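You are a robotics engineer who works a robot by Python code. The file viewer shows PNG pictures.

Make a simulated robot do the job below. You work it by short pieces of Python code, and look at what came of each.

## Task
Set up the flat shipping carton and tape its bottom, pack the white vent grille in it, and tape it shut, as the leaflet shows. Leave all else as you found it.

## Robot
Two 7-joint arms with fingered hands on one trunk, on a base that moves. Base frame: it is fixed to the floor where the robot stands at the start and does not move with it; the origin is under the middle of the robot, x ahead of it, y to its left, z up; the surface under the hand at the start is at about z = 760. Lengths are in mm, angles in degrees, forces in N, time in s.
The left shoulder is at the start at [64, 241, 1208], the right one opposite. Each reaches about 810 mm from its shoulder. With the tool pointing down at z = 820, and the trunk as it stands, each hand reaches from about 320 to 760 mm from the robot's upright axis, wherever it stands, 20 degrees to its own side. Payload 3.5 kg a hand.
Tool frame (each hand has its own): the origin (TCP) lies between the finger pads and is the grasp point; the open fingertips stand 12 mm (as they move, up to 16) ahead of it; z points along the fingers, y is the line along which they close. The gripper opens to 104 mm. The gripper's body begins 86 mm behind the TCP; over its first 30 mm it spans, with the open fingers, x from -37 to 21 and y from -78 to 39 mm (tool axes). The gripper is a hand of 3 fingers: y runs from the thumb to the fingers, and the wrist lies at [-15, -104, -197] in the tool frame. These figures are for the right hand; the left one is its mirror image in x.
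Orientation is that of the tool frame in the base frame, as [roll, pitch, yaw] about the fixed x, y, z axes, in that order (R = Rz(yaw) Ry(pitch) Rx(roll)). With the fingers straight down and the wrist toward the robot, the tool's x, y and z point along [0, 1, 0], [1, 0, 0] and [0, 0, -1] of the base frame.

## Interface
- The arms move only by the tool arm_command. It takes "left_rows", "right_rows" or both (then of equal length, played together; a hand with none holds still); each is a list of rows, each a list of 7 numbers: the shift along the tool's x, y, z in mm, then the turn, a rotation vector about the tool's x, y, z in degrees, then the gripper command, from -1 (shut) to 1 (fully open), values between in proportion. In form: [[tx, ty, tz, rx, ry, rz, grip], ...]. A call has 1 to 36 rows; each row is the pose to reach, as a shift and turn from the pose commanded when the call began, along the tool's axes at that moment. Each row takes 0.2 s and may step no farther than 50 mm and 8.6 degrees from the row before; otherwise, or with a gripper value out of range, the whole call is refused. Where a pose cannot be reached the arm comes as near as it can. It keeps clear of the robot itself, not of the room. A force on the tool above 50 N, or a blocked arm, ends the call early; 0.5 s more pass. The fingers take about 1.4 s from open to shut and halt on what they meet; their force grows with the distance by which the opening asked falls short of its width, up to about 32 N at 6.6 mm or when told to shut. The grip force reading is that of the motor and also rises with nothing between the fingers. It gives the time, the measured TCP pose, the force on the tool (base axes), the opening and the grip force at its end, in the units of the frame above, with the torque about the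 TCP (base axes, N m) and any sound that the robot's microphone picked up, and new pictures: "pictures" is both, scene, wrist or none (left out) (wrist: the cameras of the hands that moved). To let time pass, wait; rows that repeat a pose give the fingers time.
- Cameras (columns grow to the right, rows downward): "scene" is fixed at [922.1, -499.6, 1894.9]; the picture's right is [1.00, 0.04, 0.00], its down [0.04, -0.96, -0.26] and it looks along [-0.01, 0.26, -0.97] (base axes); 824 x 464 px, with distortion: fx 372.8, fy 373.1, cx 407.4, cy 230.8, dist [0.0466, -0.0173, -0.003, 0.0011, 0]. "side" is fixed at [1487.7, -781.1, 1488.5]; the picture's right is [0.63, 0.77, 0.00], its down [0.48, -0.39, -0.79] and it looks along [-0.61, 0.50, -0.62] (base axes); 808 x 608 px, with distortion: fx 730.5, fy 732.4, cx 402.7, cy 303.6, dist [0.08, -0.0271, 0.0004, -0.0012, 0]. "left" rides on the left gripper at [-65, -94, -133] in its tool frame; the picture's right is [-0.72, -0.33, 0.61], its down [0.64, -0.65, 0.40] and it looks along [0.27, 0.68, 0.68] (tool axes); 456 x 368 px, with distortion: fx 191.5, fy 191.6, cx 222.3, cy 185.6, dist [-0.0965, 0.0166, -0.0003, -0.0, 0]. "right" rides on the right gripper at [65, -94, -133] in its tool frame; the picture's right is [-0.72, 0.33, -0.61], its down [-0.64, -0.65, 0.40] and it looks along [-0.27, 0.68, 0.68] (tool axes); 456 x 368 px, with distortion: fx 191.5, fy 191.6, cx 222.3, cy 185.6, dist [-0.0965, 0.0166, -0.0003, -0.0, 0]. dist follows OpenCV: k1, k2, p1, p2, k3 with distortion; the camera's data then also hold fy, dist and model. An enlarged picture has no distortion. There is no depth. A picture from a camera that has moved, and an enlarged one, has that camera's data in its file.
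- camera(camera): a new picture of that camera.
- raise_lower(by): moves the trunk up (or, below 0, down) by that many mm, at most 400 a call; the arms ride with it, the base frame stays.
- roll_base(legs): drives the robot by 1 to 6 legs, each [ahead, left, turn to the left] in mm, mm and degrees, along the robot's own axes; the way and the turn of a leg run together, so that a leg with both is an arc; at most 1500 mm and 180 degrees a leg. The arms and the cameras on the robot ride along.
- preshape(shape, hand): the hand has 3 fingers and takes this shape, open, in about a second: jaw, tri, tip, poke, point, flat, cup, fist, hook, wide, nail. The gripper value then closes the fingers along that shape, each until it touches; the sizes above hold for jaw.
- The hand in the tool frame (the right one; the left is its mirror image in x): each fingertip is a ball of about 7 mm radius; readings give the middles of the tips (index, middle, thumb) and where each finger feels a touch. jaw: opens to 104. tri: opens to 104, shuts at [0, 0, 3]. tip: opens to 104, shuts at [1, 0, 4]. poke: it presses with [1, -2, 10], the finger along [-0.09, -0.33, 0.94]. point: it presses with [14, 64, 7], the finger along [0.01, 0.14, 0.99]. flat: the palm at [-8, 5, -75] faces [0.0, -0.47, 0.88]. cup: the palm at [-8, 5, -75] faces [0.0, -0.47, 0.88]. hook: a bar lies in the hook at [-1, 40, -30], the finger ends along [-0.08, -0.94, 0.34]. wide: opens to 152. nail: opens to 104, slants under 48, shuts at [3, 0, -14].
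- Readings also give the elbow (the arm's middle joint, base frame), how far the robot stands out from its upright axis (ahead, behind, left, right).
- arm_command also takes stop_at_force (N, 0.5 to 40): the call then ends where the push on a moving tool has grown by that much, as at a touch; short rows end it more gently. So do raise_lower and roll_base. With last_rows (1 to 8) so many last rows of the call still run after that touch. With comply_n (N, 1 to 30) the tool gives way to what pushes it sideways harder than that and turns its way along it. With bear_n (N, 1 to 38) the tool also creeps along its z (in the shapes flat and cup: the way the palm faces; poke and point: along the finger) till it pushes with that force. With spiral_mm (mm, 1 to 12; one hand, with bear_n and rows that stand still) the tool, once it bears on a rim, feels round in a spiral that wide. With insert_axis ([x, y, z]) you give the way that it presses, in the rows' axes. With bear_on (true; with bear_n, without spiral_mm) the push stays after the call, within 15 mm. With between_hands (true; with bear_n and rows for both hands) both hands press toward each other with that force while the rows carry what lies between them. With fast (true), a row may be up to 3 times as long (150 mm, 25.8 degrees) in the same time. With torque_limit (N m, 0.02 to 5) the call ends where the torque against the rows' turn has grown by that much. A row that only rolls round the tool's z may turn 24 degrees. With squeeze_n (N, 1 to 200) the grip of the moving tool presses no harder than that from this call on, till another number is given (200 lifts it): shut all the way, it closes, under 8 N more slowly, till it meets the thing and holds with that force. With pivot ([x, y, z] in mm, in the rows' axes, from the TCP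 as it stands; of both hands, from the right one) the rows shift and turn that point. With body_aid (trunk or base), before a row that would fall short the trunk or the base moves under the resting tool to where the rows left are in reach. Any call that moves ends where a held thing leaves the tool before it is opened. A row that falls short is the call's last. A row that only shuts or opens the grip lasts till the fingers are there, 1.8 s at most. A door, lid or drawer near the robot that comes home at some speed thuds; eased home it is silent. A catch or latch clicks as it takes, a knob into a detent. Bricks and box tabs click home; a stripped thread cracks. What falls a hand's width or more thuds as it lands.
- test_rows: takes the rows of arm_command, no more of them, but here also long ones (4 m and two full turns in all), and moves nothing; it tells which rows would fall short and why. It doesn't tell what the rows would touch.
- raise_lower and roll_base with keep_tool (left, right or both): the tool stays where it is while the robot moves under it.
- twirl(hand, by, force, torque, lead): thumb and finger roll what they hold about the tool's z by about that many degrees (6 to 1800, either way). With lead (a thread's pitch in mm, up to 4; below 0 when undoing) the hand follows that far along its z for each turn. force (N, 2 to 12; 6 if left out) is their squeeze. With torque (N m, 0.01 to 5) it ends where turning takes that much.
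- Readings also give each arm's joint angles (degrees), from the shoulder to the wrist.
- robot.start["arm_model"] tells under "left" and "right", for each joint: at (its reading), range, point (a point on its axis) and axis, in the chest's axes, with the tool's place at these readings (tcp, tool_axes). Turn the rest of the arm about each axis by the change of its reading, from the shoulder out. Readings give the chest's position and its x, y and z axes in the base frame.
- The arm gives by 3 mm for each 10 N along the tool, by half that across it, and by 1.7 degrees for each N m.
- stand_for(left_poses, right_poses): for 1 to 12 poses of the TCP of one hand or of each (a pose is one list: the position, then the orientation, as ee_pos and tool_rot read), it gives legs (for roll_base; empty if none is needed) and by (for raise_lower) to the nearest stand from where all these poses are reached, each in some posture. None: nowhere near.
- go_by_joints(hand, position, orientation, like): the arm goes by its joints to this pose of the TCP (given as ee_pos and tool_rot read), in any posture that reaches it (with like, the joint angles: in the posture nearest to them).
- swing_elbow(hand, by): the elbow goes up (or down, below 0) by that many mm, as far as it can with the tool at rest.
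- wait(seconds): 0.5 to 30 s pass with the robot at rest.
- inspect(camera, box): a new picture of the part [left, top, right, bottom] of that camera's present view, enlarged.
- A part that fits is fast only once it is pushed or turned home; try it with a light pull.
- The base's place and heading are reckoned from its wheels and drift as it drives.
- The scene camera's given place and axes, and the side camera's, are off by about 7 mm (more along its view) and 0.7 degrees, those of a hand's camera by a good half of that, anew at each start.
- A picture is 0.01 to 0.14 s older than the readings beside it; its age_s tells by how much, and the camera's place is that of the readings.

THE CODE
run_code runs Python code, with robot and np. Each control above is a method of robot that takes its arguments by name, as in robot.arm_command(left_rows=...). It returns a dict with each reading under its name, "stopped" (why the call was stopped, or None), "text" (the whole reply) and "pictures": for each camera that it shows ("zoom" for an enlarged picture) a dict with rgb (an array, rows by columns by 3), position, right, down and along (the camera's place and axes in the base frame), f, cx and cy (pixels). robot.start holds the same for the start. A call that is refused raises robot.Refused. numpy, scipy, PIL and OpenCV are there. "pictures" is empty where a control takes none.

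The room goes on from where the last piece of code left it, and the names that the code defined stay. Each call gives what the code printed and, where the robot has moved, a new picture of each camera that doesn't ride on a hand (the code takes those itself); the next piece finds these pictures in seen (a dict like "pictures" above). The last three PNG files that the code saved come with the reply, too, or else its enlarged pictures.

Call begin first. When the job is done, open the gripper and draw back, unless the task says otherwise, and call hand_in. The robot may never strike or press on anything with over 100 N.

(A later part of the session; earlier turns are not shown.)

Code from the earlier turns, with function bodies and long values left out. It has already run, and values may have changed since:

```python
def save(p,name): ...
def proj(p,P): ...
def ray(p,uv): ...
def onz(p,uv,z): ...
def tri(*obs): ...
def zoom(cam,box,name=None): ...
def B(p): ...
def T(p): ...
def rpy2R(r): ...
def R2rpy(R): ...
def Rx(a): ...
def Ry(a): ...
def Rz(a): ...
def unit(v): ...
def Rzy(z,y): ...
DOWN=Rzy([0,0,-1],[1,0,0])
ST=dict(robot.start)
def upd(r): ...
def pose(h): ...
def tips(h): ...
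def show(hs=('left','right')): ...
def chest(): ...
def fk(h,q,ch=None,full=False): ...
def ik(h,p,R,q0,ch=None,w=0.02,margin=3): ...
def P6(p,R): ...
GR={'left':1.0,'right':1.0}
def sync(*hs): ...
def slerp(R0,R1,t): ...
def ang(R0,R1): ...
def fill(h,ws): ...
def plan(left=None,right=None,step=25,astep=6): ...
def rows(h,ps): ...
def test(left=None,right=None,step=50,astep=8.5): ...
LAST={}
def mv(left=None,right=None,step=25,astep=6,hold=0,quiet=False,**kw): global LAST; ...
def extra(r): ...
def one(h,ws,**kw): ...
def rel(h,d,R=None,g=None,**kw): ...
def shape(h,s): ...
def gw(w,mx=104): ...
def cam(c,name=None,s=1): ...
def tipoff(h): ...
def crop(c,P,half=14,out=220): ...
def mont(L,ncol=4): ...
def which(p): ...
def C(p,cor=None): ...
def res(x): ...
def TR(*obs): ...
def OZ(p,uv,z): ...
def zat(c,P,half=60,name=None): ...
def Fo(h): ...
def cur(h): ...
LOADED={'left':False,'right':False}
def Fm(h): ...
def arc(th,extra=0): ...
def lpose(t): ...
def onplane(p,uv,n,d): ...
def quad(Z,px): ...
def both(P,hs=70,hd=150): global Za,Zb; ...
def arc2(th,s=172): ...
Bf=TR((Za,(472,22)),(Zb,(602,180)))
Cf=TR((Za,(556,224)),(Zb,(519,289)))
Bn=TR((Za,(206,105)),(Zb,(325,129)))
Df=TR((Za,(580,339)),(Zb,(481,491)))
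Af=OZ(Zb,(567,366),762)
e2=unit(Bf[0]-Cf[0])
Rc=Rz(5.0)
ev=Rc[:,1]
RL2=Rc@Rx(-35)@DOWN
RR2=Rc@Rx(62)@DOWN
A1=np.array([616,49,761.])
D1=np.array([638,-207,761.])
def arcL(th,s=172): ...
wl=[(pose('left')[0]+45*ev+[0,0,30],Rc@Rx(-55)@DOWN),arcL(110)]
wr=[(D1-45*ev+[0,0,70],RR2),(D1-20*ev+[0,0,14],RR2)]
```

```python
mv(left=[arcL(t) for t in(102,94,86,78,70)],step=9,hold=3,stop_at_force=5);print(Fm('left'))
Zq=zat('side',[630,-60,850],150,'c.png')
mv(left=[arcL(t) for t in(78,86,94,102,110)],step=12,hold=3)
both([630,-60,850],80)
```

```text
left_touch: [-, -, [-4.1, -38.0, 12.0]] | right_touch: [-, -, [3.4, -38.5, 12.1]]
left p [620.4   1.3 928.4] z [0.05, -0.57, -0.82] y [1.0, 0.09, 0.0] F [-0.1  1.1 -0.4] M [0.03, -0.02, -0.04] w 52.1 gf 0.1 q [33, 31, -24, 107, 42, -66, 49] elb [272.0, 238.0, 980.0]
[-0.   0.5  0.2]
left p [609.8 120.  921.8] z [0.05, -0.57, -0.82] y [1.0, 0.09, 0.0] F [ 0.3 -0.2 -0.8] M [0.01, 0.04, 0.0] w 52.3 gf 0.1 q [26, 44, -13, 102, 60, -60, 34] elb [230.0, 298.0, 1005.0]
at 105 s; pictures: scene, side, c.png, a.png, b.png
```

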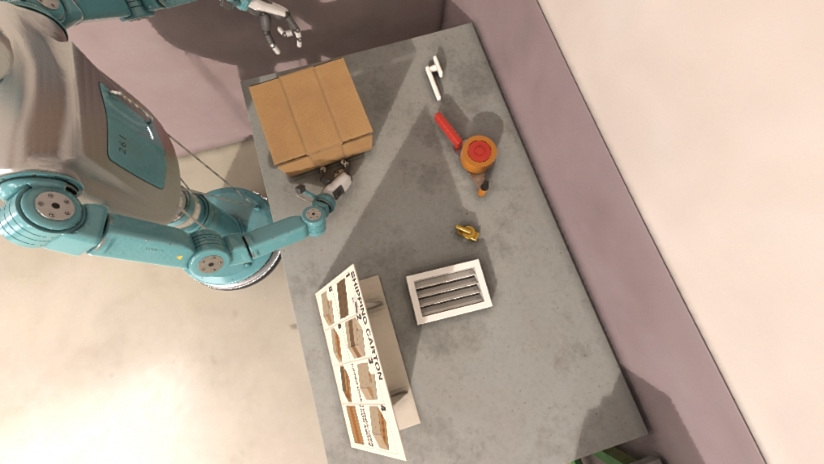

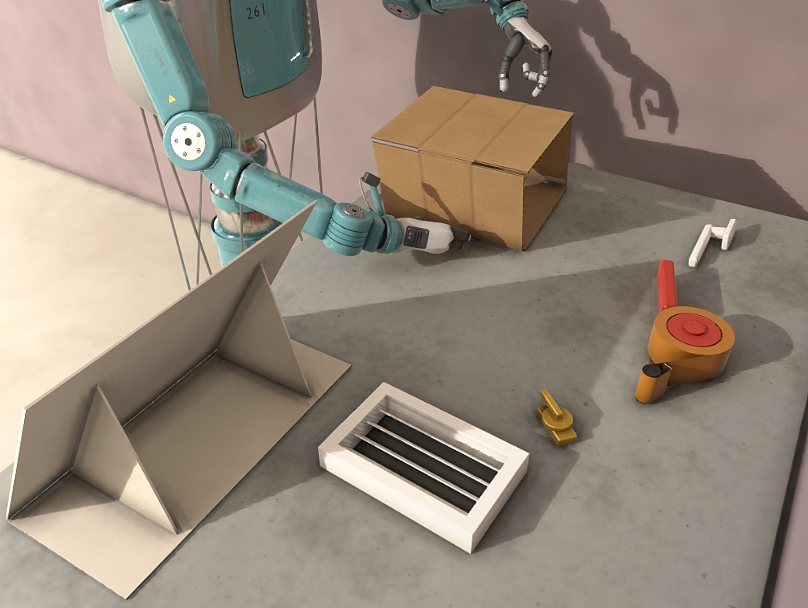

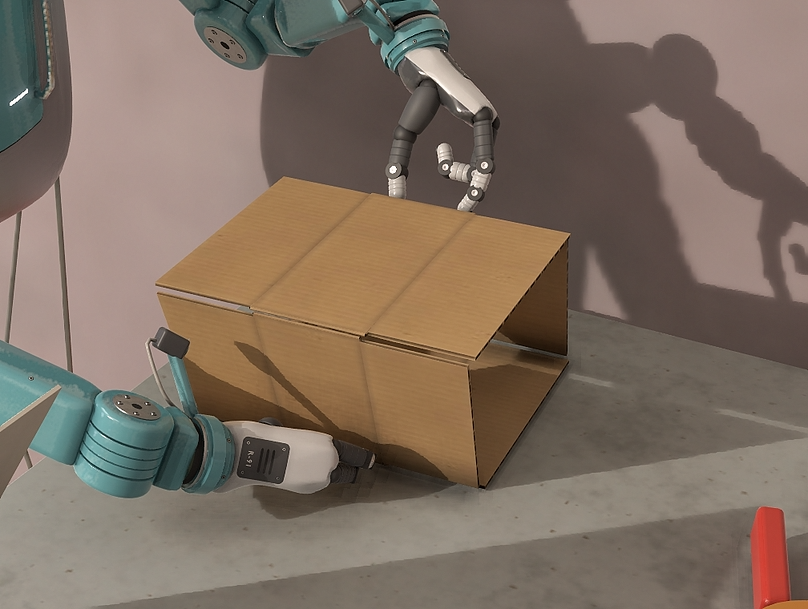

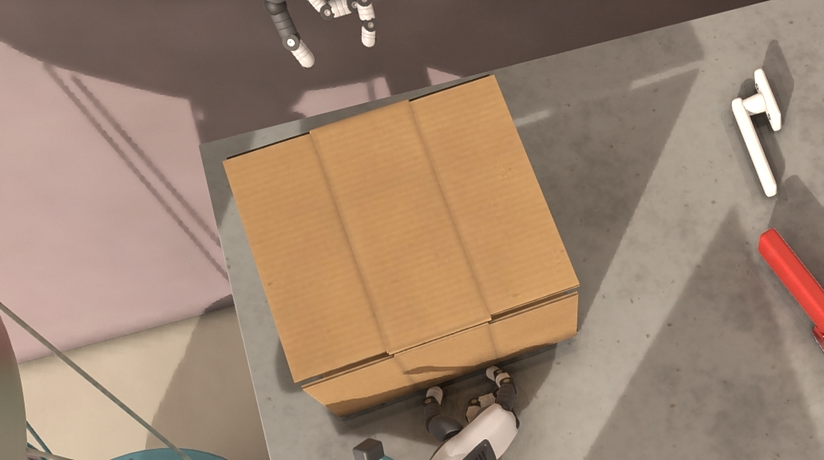

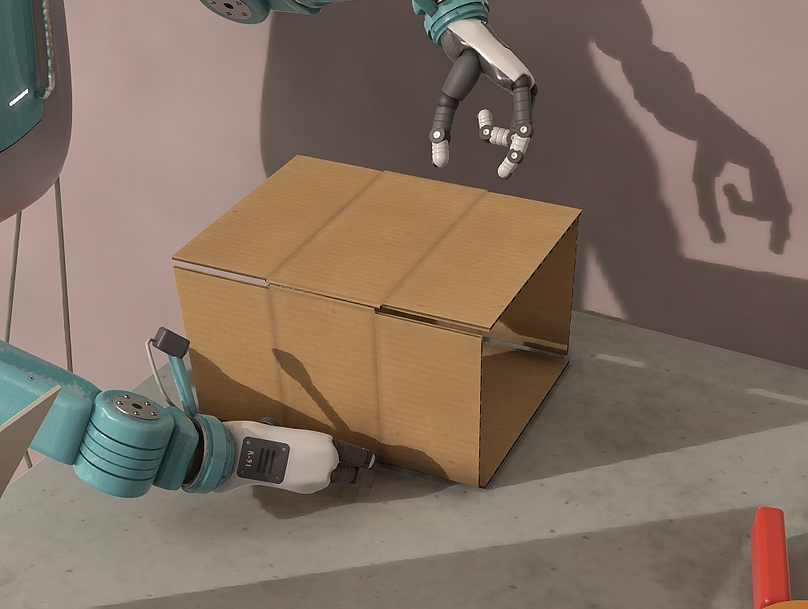

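```python
Bf=TR((Za,(494,75)),(Zb,(581,209)));Cf=TR((Za,(579,286)),(Zb,(489,331)));Bn=TR((Za,(223,161)),(Zb,(296,155)))
Af=OZ(Zb,(569,361),762);Df=OZ(Zb,(484,488),761);print(Bf,Cf,Bn,Af,Df)
e2=unit(Bf[0]-Cf[0]);print(e2,np.degrees(np.arccos(-unit(Bf[0]-Af)@e2)),np.degrees(np.arccos(-unit(Cf[0]-Df)@e2)))
RL3=Rc@Rx(-55)@DOWN
A1=np.array([616,53,761.]);D0=np.array([638,-203,761.]);RR=Rc@Rx(30)@DOWN
wl=[(A1+50*ev+[0,0,60],RL3),(A1+16*ev+[0,0,13],RL3)]
wr=[(D0-80*ev+[0,0,70],Rc@Rx(50)@DOWN),arc2(68)]
print(test(left=wl,right=wr).split('\n')[0])
mv(left=wl,right=wr,step=20)
rel('left',-5*ev,step=2,stop_at_force=2)
mv(right=[arc2(t) for t in(76,84,92,100)],step=9,hold=3,stop_at_force=5)
mv(right=[arc2(t) for t in(92,84,76)],step=9,hold=3)
both([630,-60,850],80)
```

```text
(array([757.8,  23.2, 940.5]), [0.1, 0.1]) (array([ 778.2, -230.1,  937.8]), [0.5, 0.5]) (array([474.8,   1.4, 939.2]), [0.6, 0.6]) [754.8  69.5 762. ] [ 774.  -182.8  761. ]
[-0.1  1.   0. ] 76.03714868205431 75.57037248598172
every row is in reach
left p [613.9  67.6 775.8] z [0.07, -0.82, -0.57] y [1.0, 0.09, -0.0] F [-1.1  0.6 -0.1] M [-0.03, -0.02, -0.03] w 52.2 gf 0.1 q [20, 25, -10, 70, 87, -44, -7] elb [224.0, 216.0, 945.0]
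right p [ 646.6 -278.1  920.4] z [-0.04, 0.5, -0.86] y [1.0, 0.09, 0.0] F [-0.2 -0.3  0.4] M [-0.01, 0.0, 0.04] w 52.0 gf 0.1 q [51, 38, -46, 95, 55, -56, 44] elb [322.0, -555.0, 1038.0]
   left_touch: [-, -, [-4.6, -38.0, 12.1]]
left p [616.3  64.8 774.6] z [0.07, -0.82, -0.57] y [1.0, 0.09, -0.0] F [ 0.   0.7 -0.2] M [-0.03, 0.02, 0.01] w 52.3 gf 0.1 q [20, 25, -10, 70, 86, -44, -6] elb [222.0, 217.0, 947.0]
   left_touch: [-, -, [-4.2, -37.8, 12.0]] | right_touch: [-, -, [4.4, -36.7, 11.3]]
right p [ 634.  -183.4  934.2] z [-0.05, 0.49, -0.87] y [1.0, 0.09, -0.0] F [ 0.  -0.9 -0.1] M [0.02, -0.01, 0.01] w 51.9 gf 0.0 q [53, 26, -50, 97, 42, -63, 56] elb [351.0, -499.0, 1028.0]
right p [ 643.7 -256.   927.6] z [-0.05, 0.49, -0.87] y [1.0, 0.09, -0.0] F [-1.1  0.2 -0.1] M [0.02, 0.03, 0.01] w 52.8 gf 0.1 q [52, 35, -47, 96, 52, -58, 48] elb [331.0, -542.0, 1035.0]
at 116 s; pictures: scene, side, a.png, b.png
```

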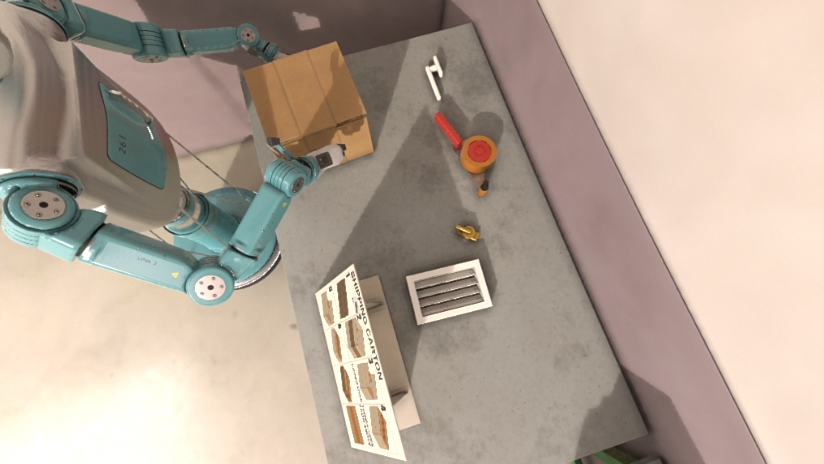

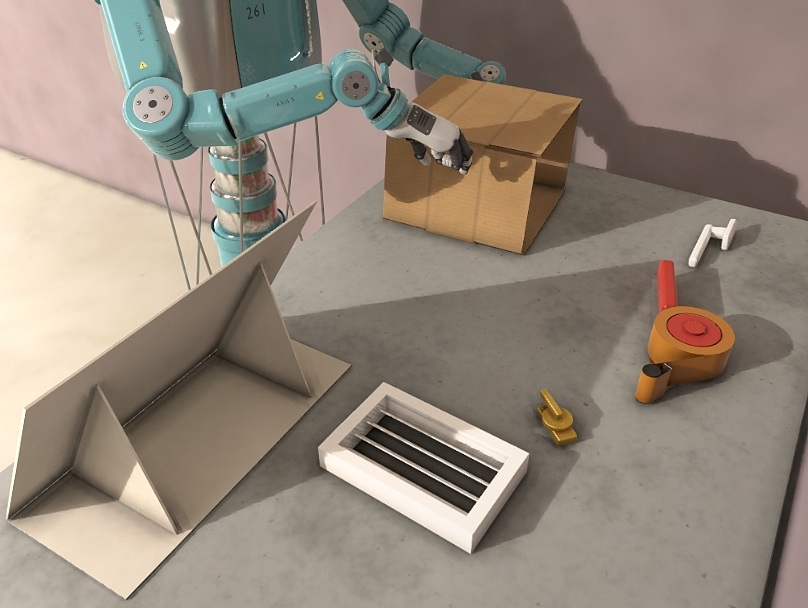

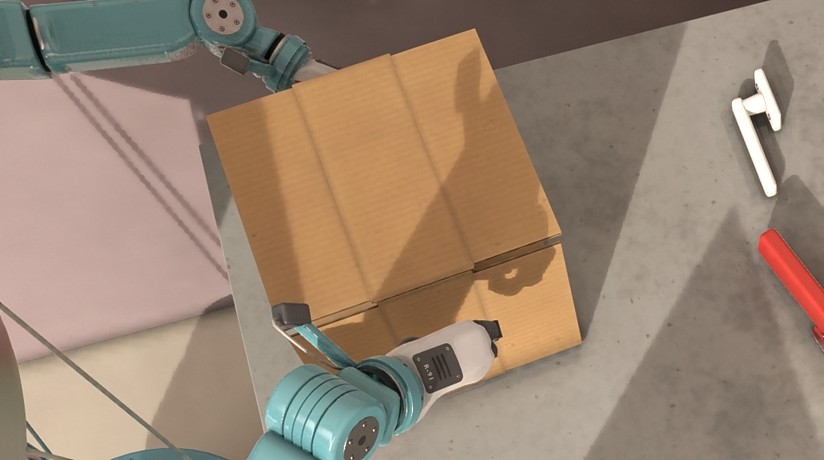

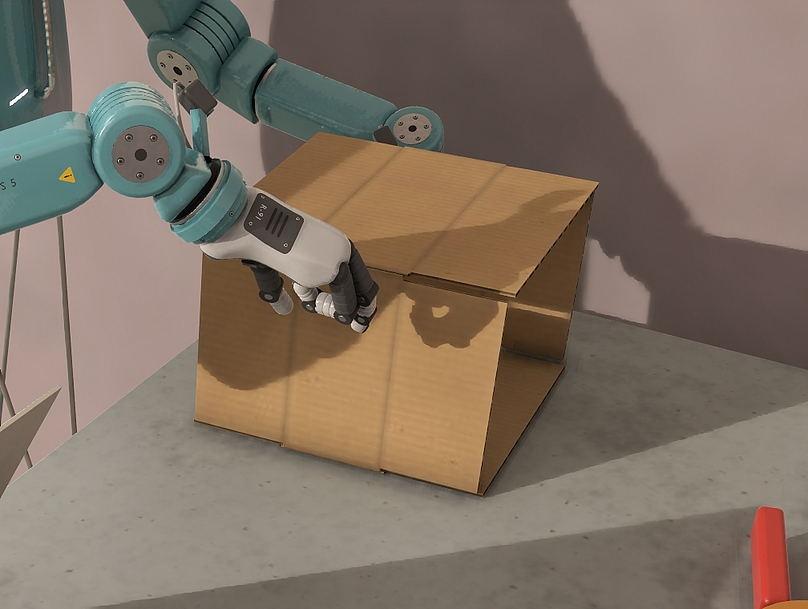

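```python
TO=np.array([0,0,3.0])
def hold2(cen,yaw,psi,half,tilt=55,g=None):
    Y=Rz(yaw);o={}
    for h,s in(('left',1),('right',-1)):
        R=Y@Ry(psi)@Rx(-s*tilt)@DOWN
        o[h]=(np.array(cen,float)+s*half*Y[:,1]-R@TO,R,g)
    return o
def seq(L): return {h:[d[h] for d in L] for h in('left','right')}
cen=np.array([625,-66,852.])
up=[dict(left=(pose('left')[0]+45*ev+[0,0,50],None,gw(80)),right=(pose('right')[0]-10*ev+[0,0,0],None,gw(80))),hold2(cen,5,-45,170)]
pathL=[hold2(cen,5,-45,140),hold2([630,-80,950],3,-45,140)]+[hold2([640,-100,955],0,p,140) for p in(-30,0,25,45)]+[hold2([640,-100,902],0,45,140)]
print(test(**seq(up+pathL)))
mv(**seq(up),hold=2)
print(tips('left'),tips('right'))
```

```text
every row is in reach
left fingertips at the last pose, as now bent (base frame): [[611.0, 253.0, 878.0], [586.0, 294.0, 920.0], [567.0, 238.0, 926.0]]
right fingertips at the last pose, as now bent (base frame): [[705.0, -8.0, 880.0], [710.0, -56.0, 921.0], [660.0, -24.0, 929.0]]
left p [607.  102.9 853.3] z [0.48, -0.78, -0.4] y [0.71, 0.07, 0.71] F [0.1 0.7 0. ] M [0.04, -0.01, 0.01] w 79.1 gf 0.0 q [13, 13, 15, 72, 115, -56, -69] elb [191.0, 170.0, 921.0]
right p [ 636.8 -237.2  854.5] z [0.33, 0.85, -0.4] y [0.7, 0.06, 0.71] F [-0.3  0.1  0. ] M [0.02, 0.0, -0.03] w 81.2 gf 0.0 q [22, 12, -12, 66, 126, -43, -77] elb [239.0, -442.0, 930.0]
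[[641.3 103.1 884. ]
 [586.4 145.5 864.2]
 [574.1  97.2 818.1]] [[ 671.4 -231.9  886.1]
 [ 624.5 -281.9  865.4]
 [ 603.6 -237.5  819.3]]
at 119 s; pictures: scene, side
```

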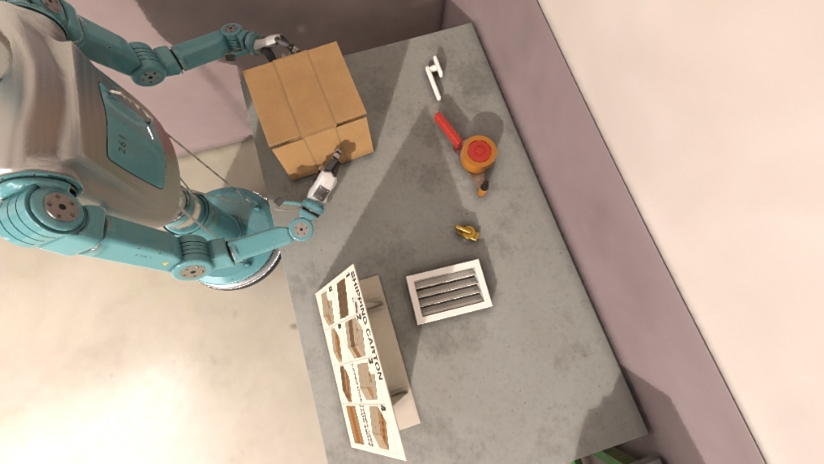

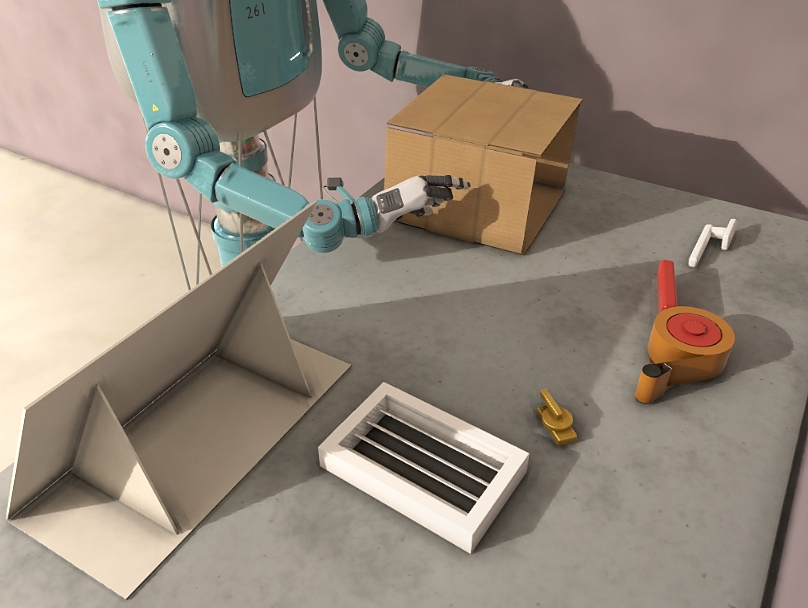

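```python
mv(**hold2(cen,5,-45,148),step=8,quiet=True)
mv(**hold2(cen,5,-45,136),step=1.5,hold=3,stop_at_force=7)
print(Fm('left') if not LAST['stopped'] else '',Fm('right'))
both([630,-60,850],80)
```

```text
left_touch: [[-3.7, 40.0, 13.4], -, [-3.0, -42.2, 11.8]] | right_touch: [[4.1, 52.2, 11.6], -, [3.6, -54.0, 10.8]] | stopped in row 10 (left hand): the force on the tool changed by as much as was asked; the commanded pose now lies on the row's line, as far along as the tool got
left p [610.9  80.1 854.1] z [0.48, -0.77, -0.41] y [0.7, 0.06, 0.71] F [0.1 2.3 0.5] M [0.02, 0.02, -0.01] w 70.3 gf 7.2 q [12, 13, 11, 74, 116, -51, -70] elb [184.0, 167.0, 919.0]
right p [ 637.5 -209.1  853.7] z [0.34, 0.85, -0.41] y [0.7, 0.06, 0.71] F [ 0.6 -2.8 -0.1] M [0.02, -0.01, -0.04] w 78.4 gf 0.1 q [22, 8, -13, 67, 124, -40, -78] elb [240.0, -423.0, 926.0]
  STOPPED: stopped in row 10 (left hand): the force on the tool changed by as much as was asked; the commanded pose now lies on the row's line, as far along as the tool got
 [-0.3 -0.5  0.4]
at 123 s; pictures: scene, side, a.png, b.png
```

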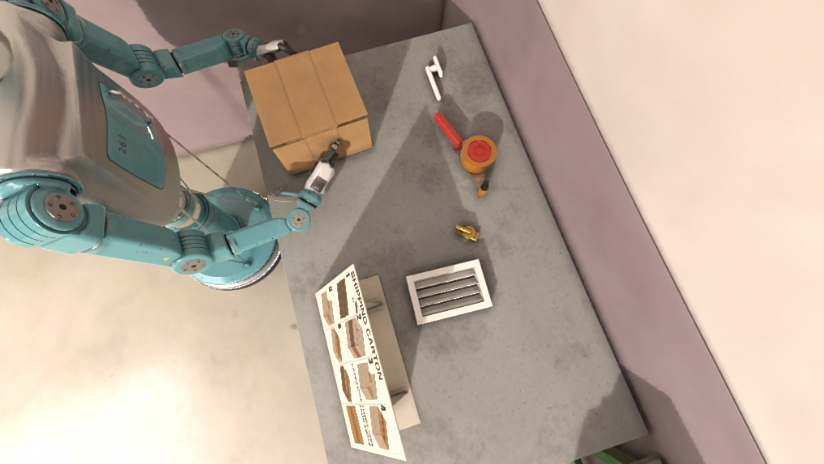

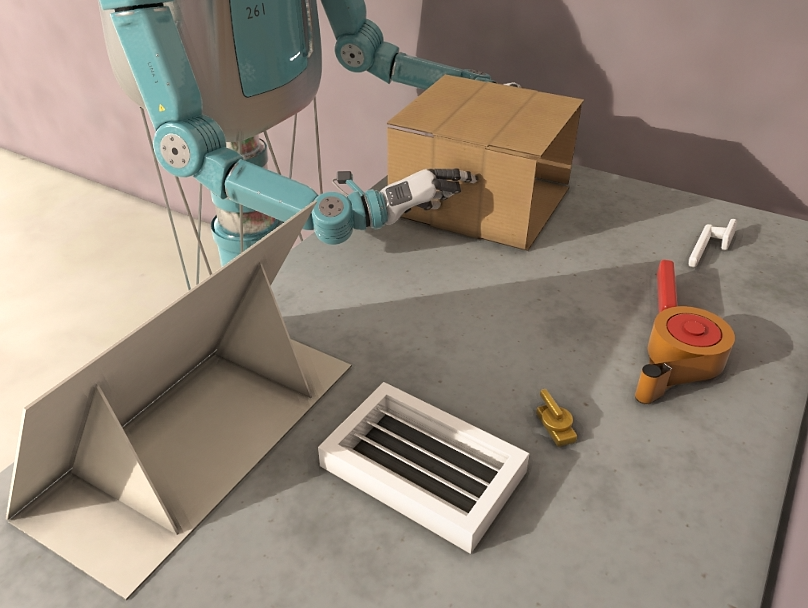

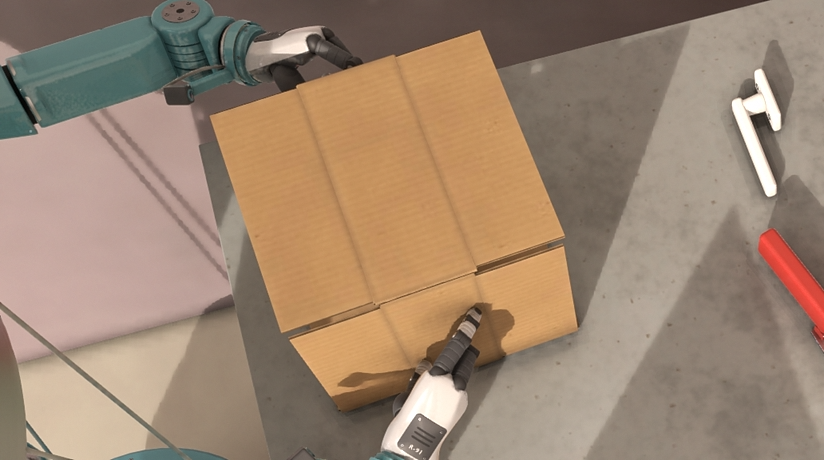

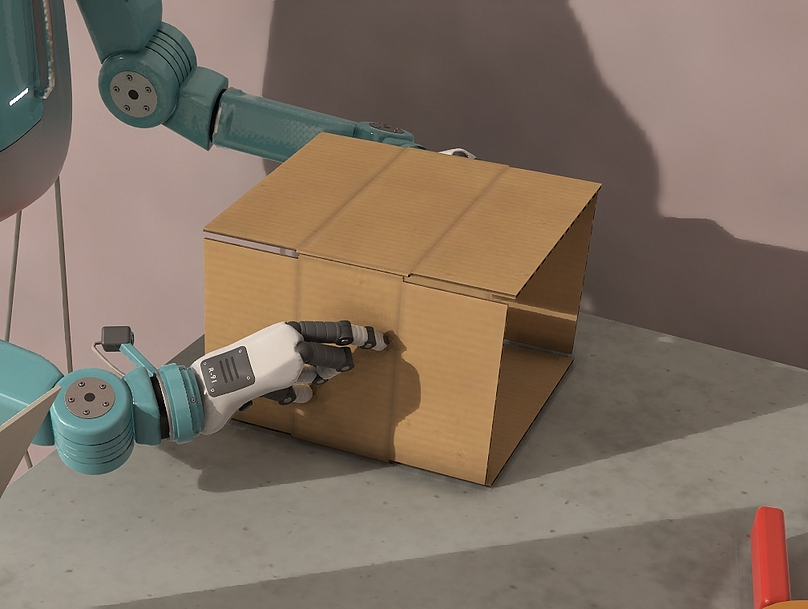

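```python
sync()
r=mv(left=(None,),right=(None,),hold=7,bear_n=6,between_hands=True)
print(r['text']);print(tips('left'),tips('right'))
```

```text
left_touch: [[-1.4, 51.7, 11.0], -, [-0.2, -52.4, 11.5]] | right_touch: [[2.2, 42.0, 12.9], -, [2.3, -43.3, 12.0]]
left p [611.8  79.4 854.9] z [0.49, -0.77, -0.41] y [0.7, 0.07, 0.71] F [-1.1  6.6  1. ] M [0.0, 0.03, 0.03] w 79.1 gf 0.6 q [12, 13, 10, 75, 116, -51, -70] elb [186.0, 164.0, 920.0]
right p [ 638.  -208.4  853.3] z [0.35, 0.85, -0.41] y [0.7, 0.05, 0.71] F [ 0.3 -5.4  0.2] M [-0.0, -0.01, -0.08] w 54.6 gf 2.7 q [22, 8, -13, 67, 123, -40, -78] elb [238.0, -427.0, 924.0]
time_s: 124.9
left_ee_pos: [551.7, 276.2, 854.9]
left_tool_rot: [120.0, 35.1, 69.8]
left_force: [-3.2, 5.9, 1.0]
left_mean force: [-2.24, 5.04, 0.24]
left_wrist_torque: [-0.01, 0.03, 0.03]
left_gripper_width: 79.1
left_grip_force: 0.6
left_shape: tip
left_fingertips: [[1.6, 45.9, 3.8], [9.5, -3.8, -49.2], [2.0, -47.0, 3.6]]
left_touch: [[-1.4, 51.7, 11.0], -, [-0.2, -52.4, 11.5]]
left_joint angles: [12.0, 12.7, 10.5, 74.8, 115.7, -50.7, -69.7]
left_elbow: [122.2, 215.9, 920.2]
right_ee_pos: [671.1, 13.0, 853.3]
right_tool_rot: [119.8, -35.1, 158.7]
right_force: [2.1, -5.0, 0.2]
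right_mean force: [1.99, -5.03, 0.23]
right_wrist_torque: [0.0, -0.01, -0.08]
right_gripper_width: 54.6
right_grip_force: 2.7
right_shape: tip
right_fingertips: [[0.0, 37.6, 5.1], [-8.9, -2.7, -55.7], [-2.2, -36.5, 3.4]]
right_touch: [[2.2, 42.0, 12.9], -, [2.3, -43.3, 12.0]]
right_joint angles: [22.2, 8.3, -13.2, 66.8, 123.3, -39.9, -77.9]
right_elbow: [365.3, -324.5, 924.1]
left joints allow a turn about the tool's z of: [70.0, -30.0]
right joints allow a turn about the tool's z of: [30.0, -50.0]
trunk travel left (down, up): [-305.0, 450.0]
robot x, y, heading: [113.4, -113.1, 19.2]
stands out: [608.0, 240.0, 438.0, 336.0]
chest position: [157.1, -101.9, 1210.1]
chest axes: [[0.9369, 0.3269, -0.1237], [-0.3294, 0.9442, -0.0001], [0.1168, 0.0408, 0.9923]]
[[646.8  80.6 884.9]
 [590.2 123.1 866.9]
 [581.6  74.7 819. ]] [[ 666.2 -202.1  877.9]
 [ 622.4 -260.4  868.9]
 [ 615.  -208.7  824.7]]
at 125 s; pictures: scene, side
```

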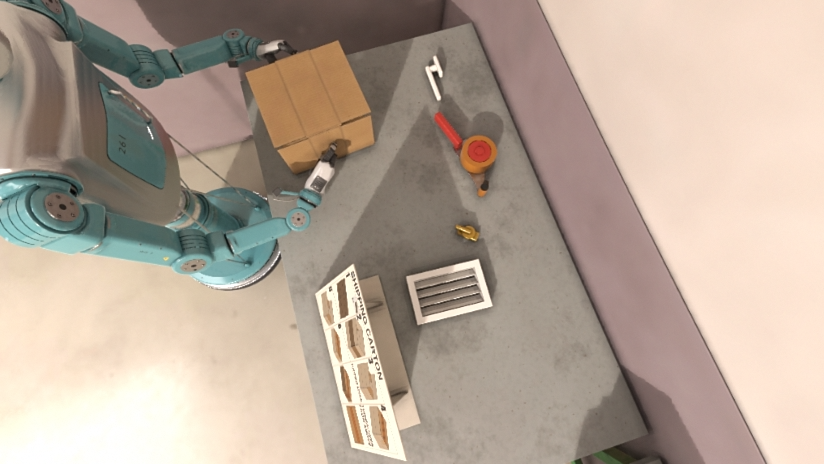

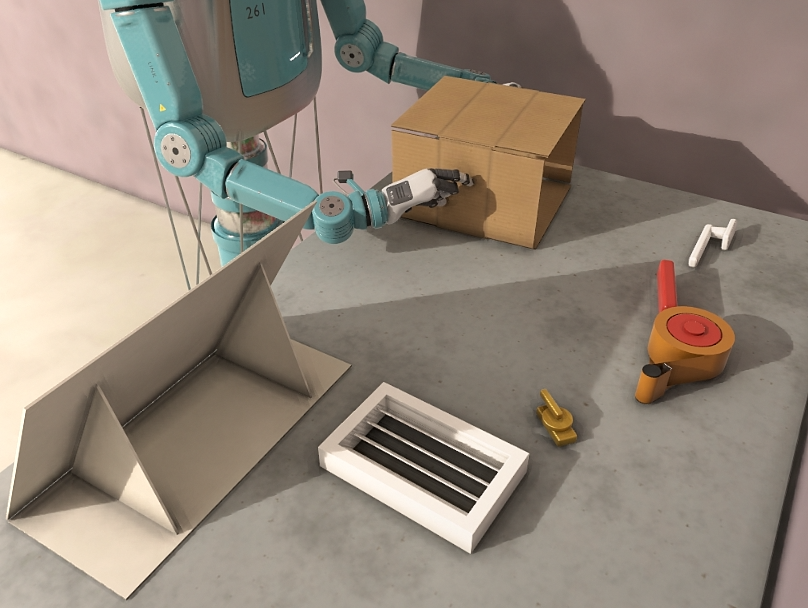

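```python
sync()
mv(left=[(pose('left')[0]+22*ev,),(None,None,1)],right=[(pose('right')[0]-22*ev,),(None,None,1)],step=6,hold=4)
print(ST['left_fingertips'],ST['right_fingertips'])
both([630,-60,850],80)
```

```text
stopped in row 3 (left hand): the held thing left the tool; the commanded pose is now the measured one
left p [611.4  84.6 853.2] z [0.48, -0.77, -0.41] y [0.7, 0.06, 0.71] F [0.1 0.6 0.7] M [0.04, -0.0, -0.01] w 80.6 gf 0.1 q [12, 13, 11, 74, 116, -52, -70] elb [189.0, 168.0, 920.0]
right p [ 637.5 -212.9  852.7] z [0.34, 0.85, -0.41] y [0.7, 0.06, 0.71] F [-0.5 -0.6  0. ] M [-0.02, 0.05, -0.03] w 78.8 gf 0.1 q [22, 9, -13, 67, 123, -41, -78] elb [241.0, -429.0, 928.0]
  STOPPED: stopped in row 3 (left hand): the held thing left the tool; the commanded pose is now the measured one
[[-0.2, 46.4, 3.8], [9.1, -4.3, -47.4], [0.3, -48.8, 3.3]] [[0.0, 47.6, 4.4], [-9.0, -4.7, -47.1], [-0.5, -48.3, 3.4]]
at 126 s; pictures: scene, side, a.png, b.png
```

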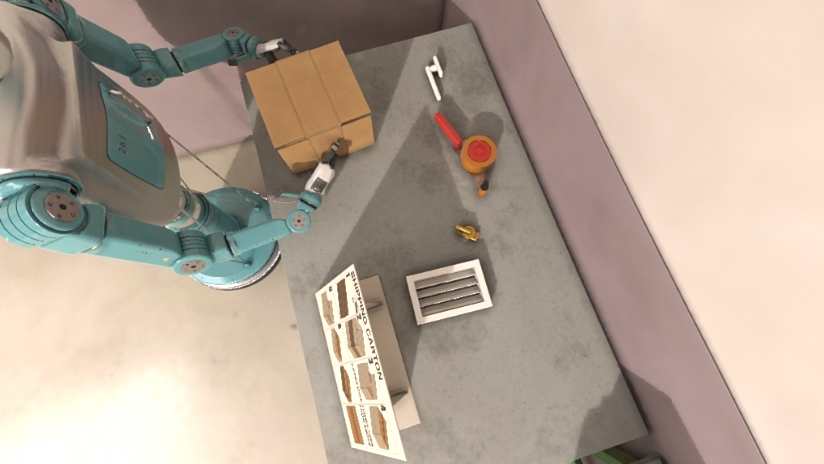

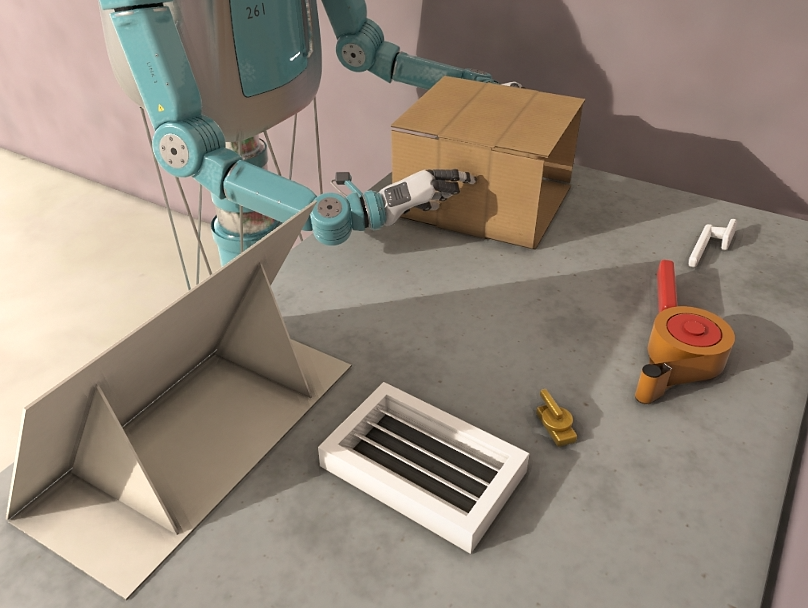

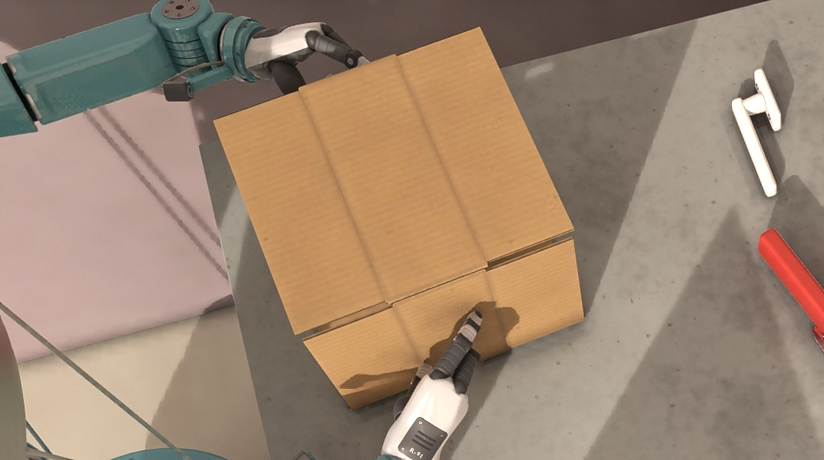

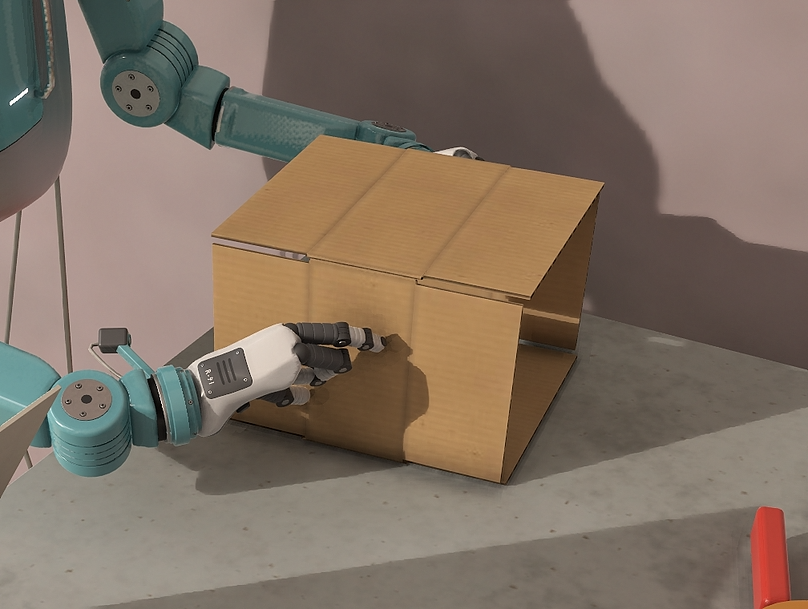

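```python
GR['left']=GR['right']=gw(80)
mv(left=[(pose('left')[0]+16*ev,),(None,None,1)],right=[(pose('right')[0]-16*ev,),(None,None,1)],step=6,hold=4)
print(ST['left_fingertips'],ST['right_fingertips'])
Bf=TR((Za,(481,27)),(Zb,(605,182)))[0];Cf=TR((Za,(574,230)),(Zb,(530,298)))[0];Bn=TR((Za,(214,121)),(Zb,(322,135)))[0];Cn=TR((Za,(295,335)),(Zb,(212,235)))[0]
Af=OZ(Zb,(577,357),762);Df=OZ(Zb,(503,484),761);print(Bf,Cf,Bn,Cn,Af,Df)
e2=unit(Bf-Cf+Bn-Cn);print(e2,np.degrees(np.arctan2(-e2[0],e2[1])),np.degrees(np.arccos(-unit(Bf-Af)@e2)),np.degrees(np.arccos(-unit(Cf-Df)@e2)),(Bf+Cf+Bn+Cn)/4)
```

```text
left p [609.7  99.8 853.5] z [0.48, -0.77, -0.41] y [0.7, 0.06, 0.71] F [-0.1  0.4 -0.5] M [-0.02, -0.02, -0.02] w 92.6 gf 0.1 q [13, 14, 12, 72, 117, -54, -70] elb [194.0, 175.0, 919.0]
right p [ 639.  -228.6  852.1] z [0.34, 0.85, -0.41] y [0.7, 0.06, 0.71] F [-0.2 -0.6 -0.1] M [0.0, 0.01, 0.03] w 96.5 gf 0.0 q [22, 10, -12, 66, 124, -42, -77] elb [240.0, -436.0, 929.0]
[[-0.3, 58.2, 2.0], [9.1, -4.3, -47.4], [-0.1, -58.2, 2.9]] [[0.0, 57.1, 3.4], [-9.0, -4.7, -47.1], [-0.2, -58.8, 2.1]]
[759.   78.1 946.7] [ 788.9 -174.7  945.3] [477.1  46.2 944.5] [ 507.5 -207.9  944.8] [758.6  81.4 762. ] [ 785.8 -168.2  761. ]
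[-0.1  1.   0. ] 6.782877443606937 89.10524467448107 88.02183511563051 [633.1 -64.6 945.3]
at 133 s; pictures: scene, side
```

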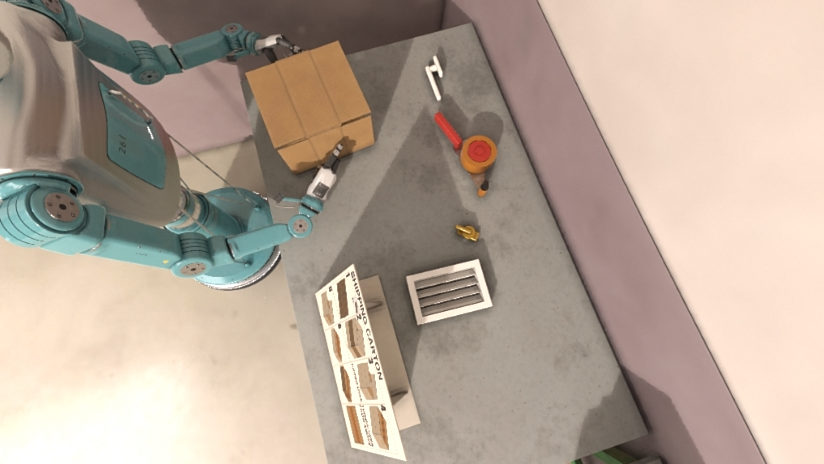

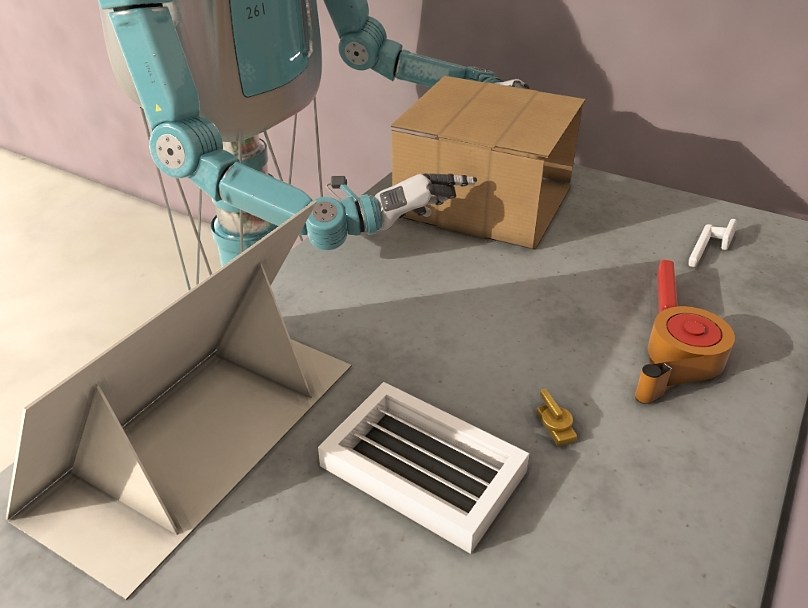

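```python
cen=np.array([633,-63,853.]);TO=np.array([0,0,2.5])
mv(**hold2(cen,6.8,-45,148),step=6,quiet=True)
r=mv(left=(None,),right=(None,),hold=11,bear_n=5,between_hands=True)
print(tips('left'),tips('right'))
```

```text
left_touch: [[-3.7, 62.6, 7.2], -, [-4.8, -64.8, 6.4]] | right_touch: [[3.7, 60.9, 5.6], -, [2.4, -64.0, 6.0]]
left p [615.1  78.  854.9] z [0.5, -0.77, -0.41] y [0.7, 0.08, 0.71] F [-0.6  6.1  0.2] M [0.08, -0.03, -0.1] w 86.3 gf 0.1 q [12, 12, 11, 75, 115, -50, -69] elb [188.0, 161.0, 916.0]
right p [ 649.8 -203.8  853.6] z [0.31, 0.86, -0.41] y [0.7, 0.09, 0.71] F [ 1.9 -6.1 -0.4] M [-0.03, -0.04, 0.02] w 97.7 gf 0.1 q [26, 7, -13, 61, 122, -43, -78] elb [258.0, -420.0, 934.0]
[[656.9  81.  895.3]
 [593.1 119.7 865.9]
 [573.2  71.6 813.3]] [[ 692.5 -197.4  895.3]
 [ 637.8 -249.3  864.3]
 [ 609.3 -208.6  809.9]]
at 140 s; pictures: scene, side
```

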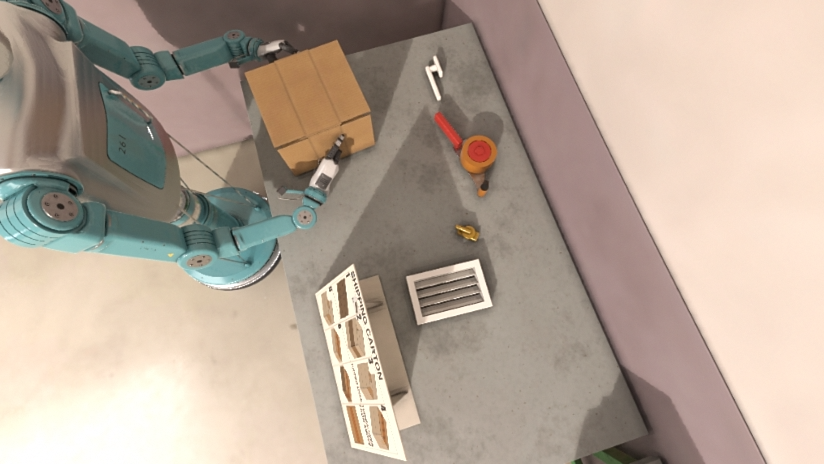

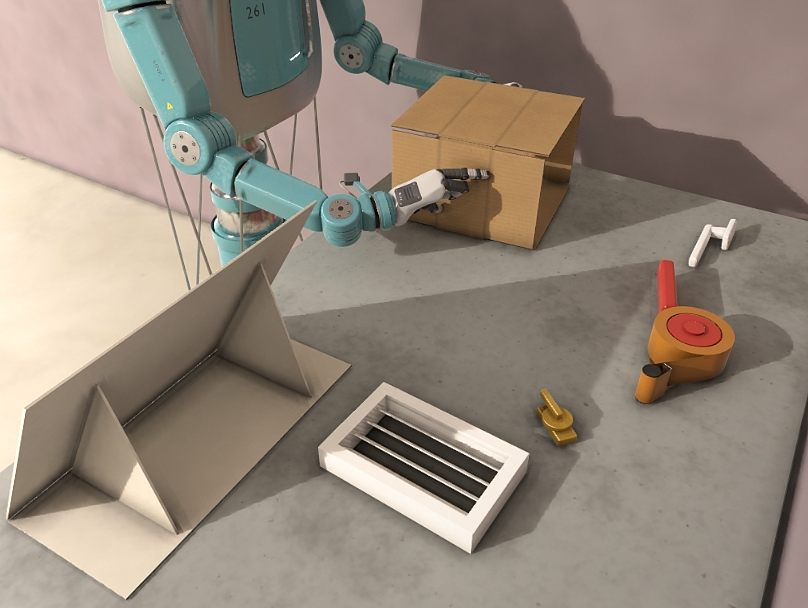

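```python
def carry(c0,R0,L,**kw):
    sync();o={}
    for h in('left','right'):
        p,R=pose(h);o[h]=[(np.array(c,float)+Rw@R0.T@(p-c0),Rw@R0.T@R) for c,Rw in L]
    t=test(**o).split('\n')[0]
    if 'every' not in t: print(t);return None
    return mv(**o,**kw)
def mid(): return (tips('left')[[0,2]].mean(0)+tips('right')[[0,2]].mean(0))/2
carry(mid(),Rz(6.8),[([635,-75,945],Rz(4))]+[([640,-90,950],Rz(2)@Ry(30)),([640,-100,950],Ry(60)),([640,-100,935],Ry(90))],step=12,astep=4,bear_n=5,between_hands=True)
print(mid())
both([630,-100,930],90,180)
```

```text
left_touch: [[-4.1, 53.5, 10.4], -, [-6.6, -61.1, 9.1]] | right_touch: [[4.0, 53.9, 10.5], -, [7.2, -61.3, 8.9]]
left p [642.3  44.7 935.4] z [-0.4, -0.82, -0.41] y [0.71, 0.0, -0.7] F [ 0.3  6.4 -0.6] M [-0.0, -0.01, -0.01] w 84.0 gf 0.0 q [58, 29, -29, 59, 80, -87, 47] elb [361.0, 224.0, 1056.0]
right p [ 640.3 -244.5  934. ] z [-0.41, 0.82, -0.4] y [0.71, 0.0, -0.71] F [ 0.2 -6.3  0.1] M [-0.02, 0.02, 0.02] w 85.5 gf 0.0 q [62, 27, -47, 65, 87, -75, 58] elb [375.0, -507.0, 1063.0]
[ 638.4 -100.1  936.6]
at 151 s; pictures: scene, side, a.png, b.png
```

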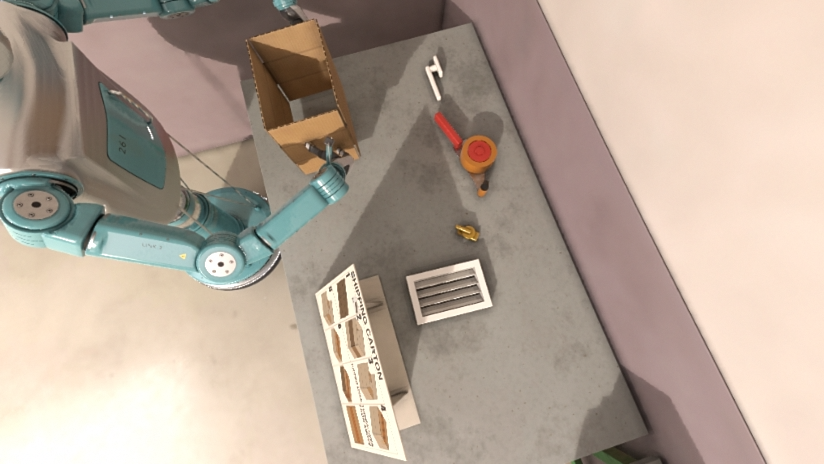

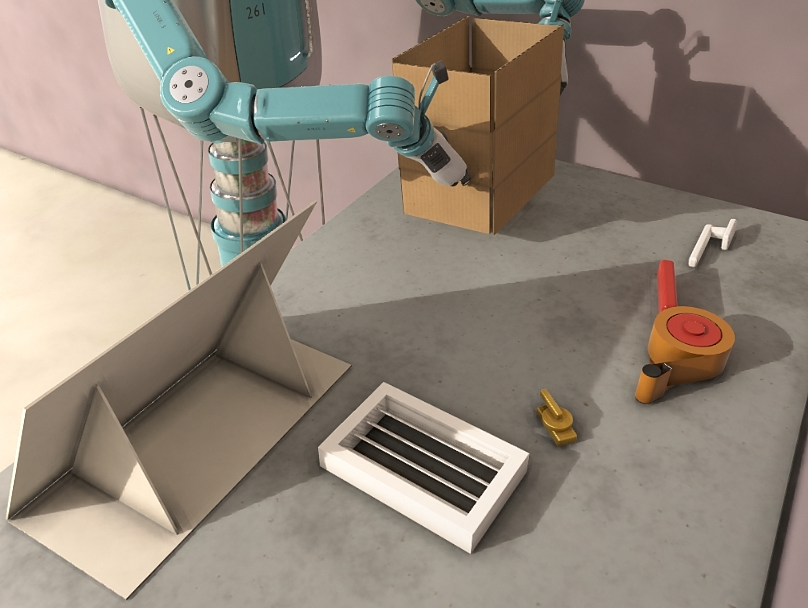

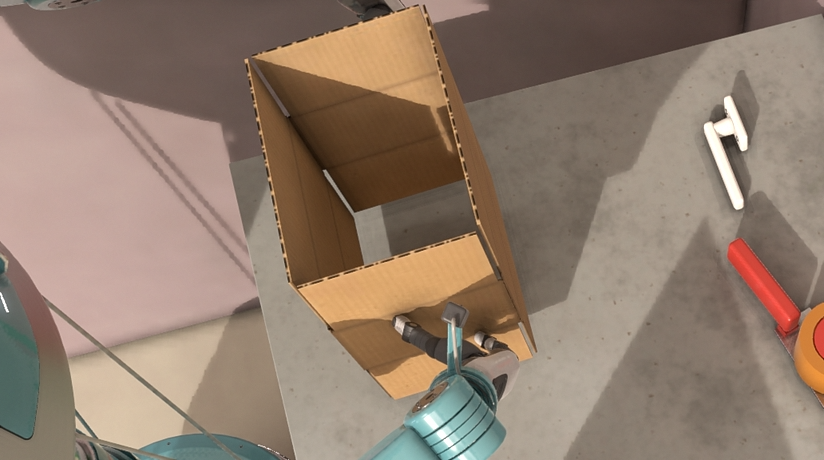

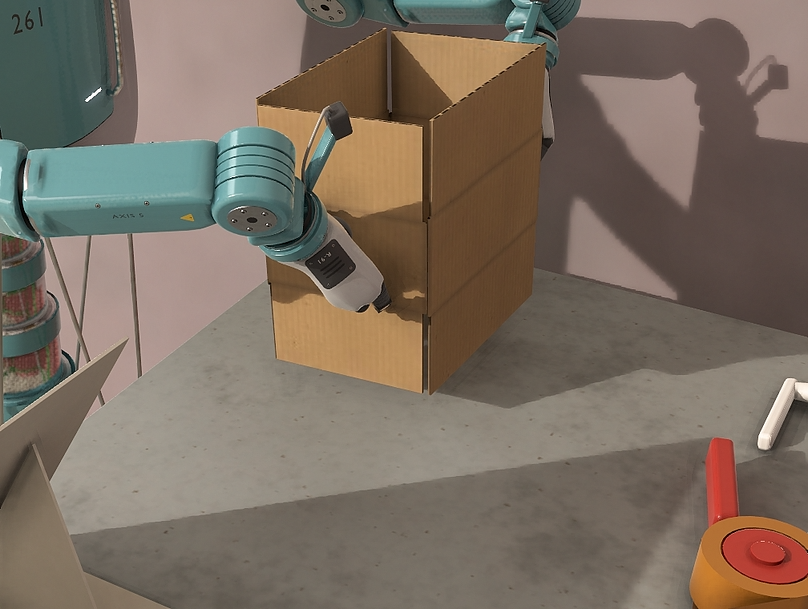

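```python
for a,b in [((246,60),(384,29)),((426,6),(546,45)),((479,224),(431,121)),((290,283),(258,98)),((536,351),(431,394)),((393,399),(277,357))]: print(*TR((Za,a),(Zb,b)))
```

```text
[ 528.    29.3 1070.2] [0.1, 0.1]
[ 714.4   28.7 1084.4] [0.3, 0.3]
[ 705.7 -226.  1084.7] [0.2, 0.2]
[ 523.  -226.7 1070.8] [1.4, 1.4]
[ 729.  -222.4  802.4] [0.4, 0.4]
[ 547.8 -229.5  792.8] [1.1, 1.1]
at 151 s; pictures: none, as the robot has not moved
```

```python
m=mid()
carry(m,np.eye(3),[(m+[0,0,-10],Ry(4.5)),(m+[0,0,-27],Ry(4.5))],step=6,astep=2,bear_n=5,between_hands=True,quiet=True)
m=mid();print(m)
carry(m,np.eye(3),[(m+[0,0,-12],np.eye(3))],step=1.5,hold=2,bear_n=5,between_hands=True,stop_at_force=2.5)
print(mid())
both([630,-100,930],90,180)
```

```text
[637.1 -99.4 909.6]
   left_touch: [[-4.8, 51.2, 9.9], -, [-6.5, -59.8, 9.0]] | right_touch: [[4.0, 52.4, 10.1], -, [6.6, -61.1, 8.6]] | stopped in row 9 (right hand): the force on the tool changed by as much as was asked; the commanded pose now lies on the row's line, as far along as the tool got
left p [641.5  45.4 899.3] z [-0.43, -0.82, -0.37] y [0.65, -0.0, -0.76] F [-0.3  1.2 -1.2] M [-0.02, -0.0, -0.04] w 84.2 gf 0.0 q [60, 25, -30, 47, 79, -87, 41] elb [370.0, 210.0, 1058.0]
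right p [ 639.  -244.9  899.7] z [-0.44, 0.82, -0.37] y [0.65, 0.01, -0.76] F [ 0.1 -0.9  1.4] M [0.07, 0.02, 0.04] w 84.0 gf 0.1 q [62, 23, -47, 55, 88, -76, 54] elb [381.0, -487.0, 1056.0]
  STOPPED: stopped in row 9 (right hand): the force on the tool changed by as much as was asked; the commanded pose now lies on the row's line, as far along as the tool got
[638.4 -99.7 901.1]
at 160 s; pictures: scene, side, a.png, b.png
```

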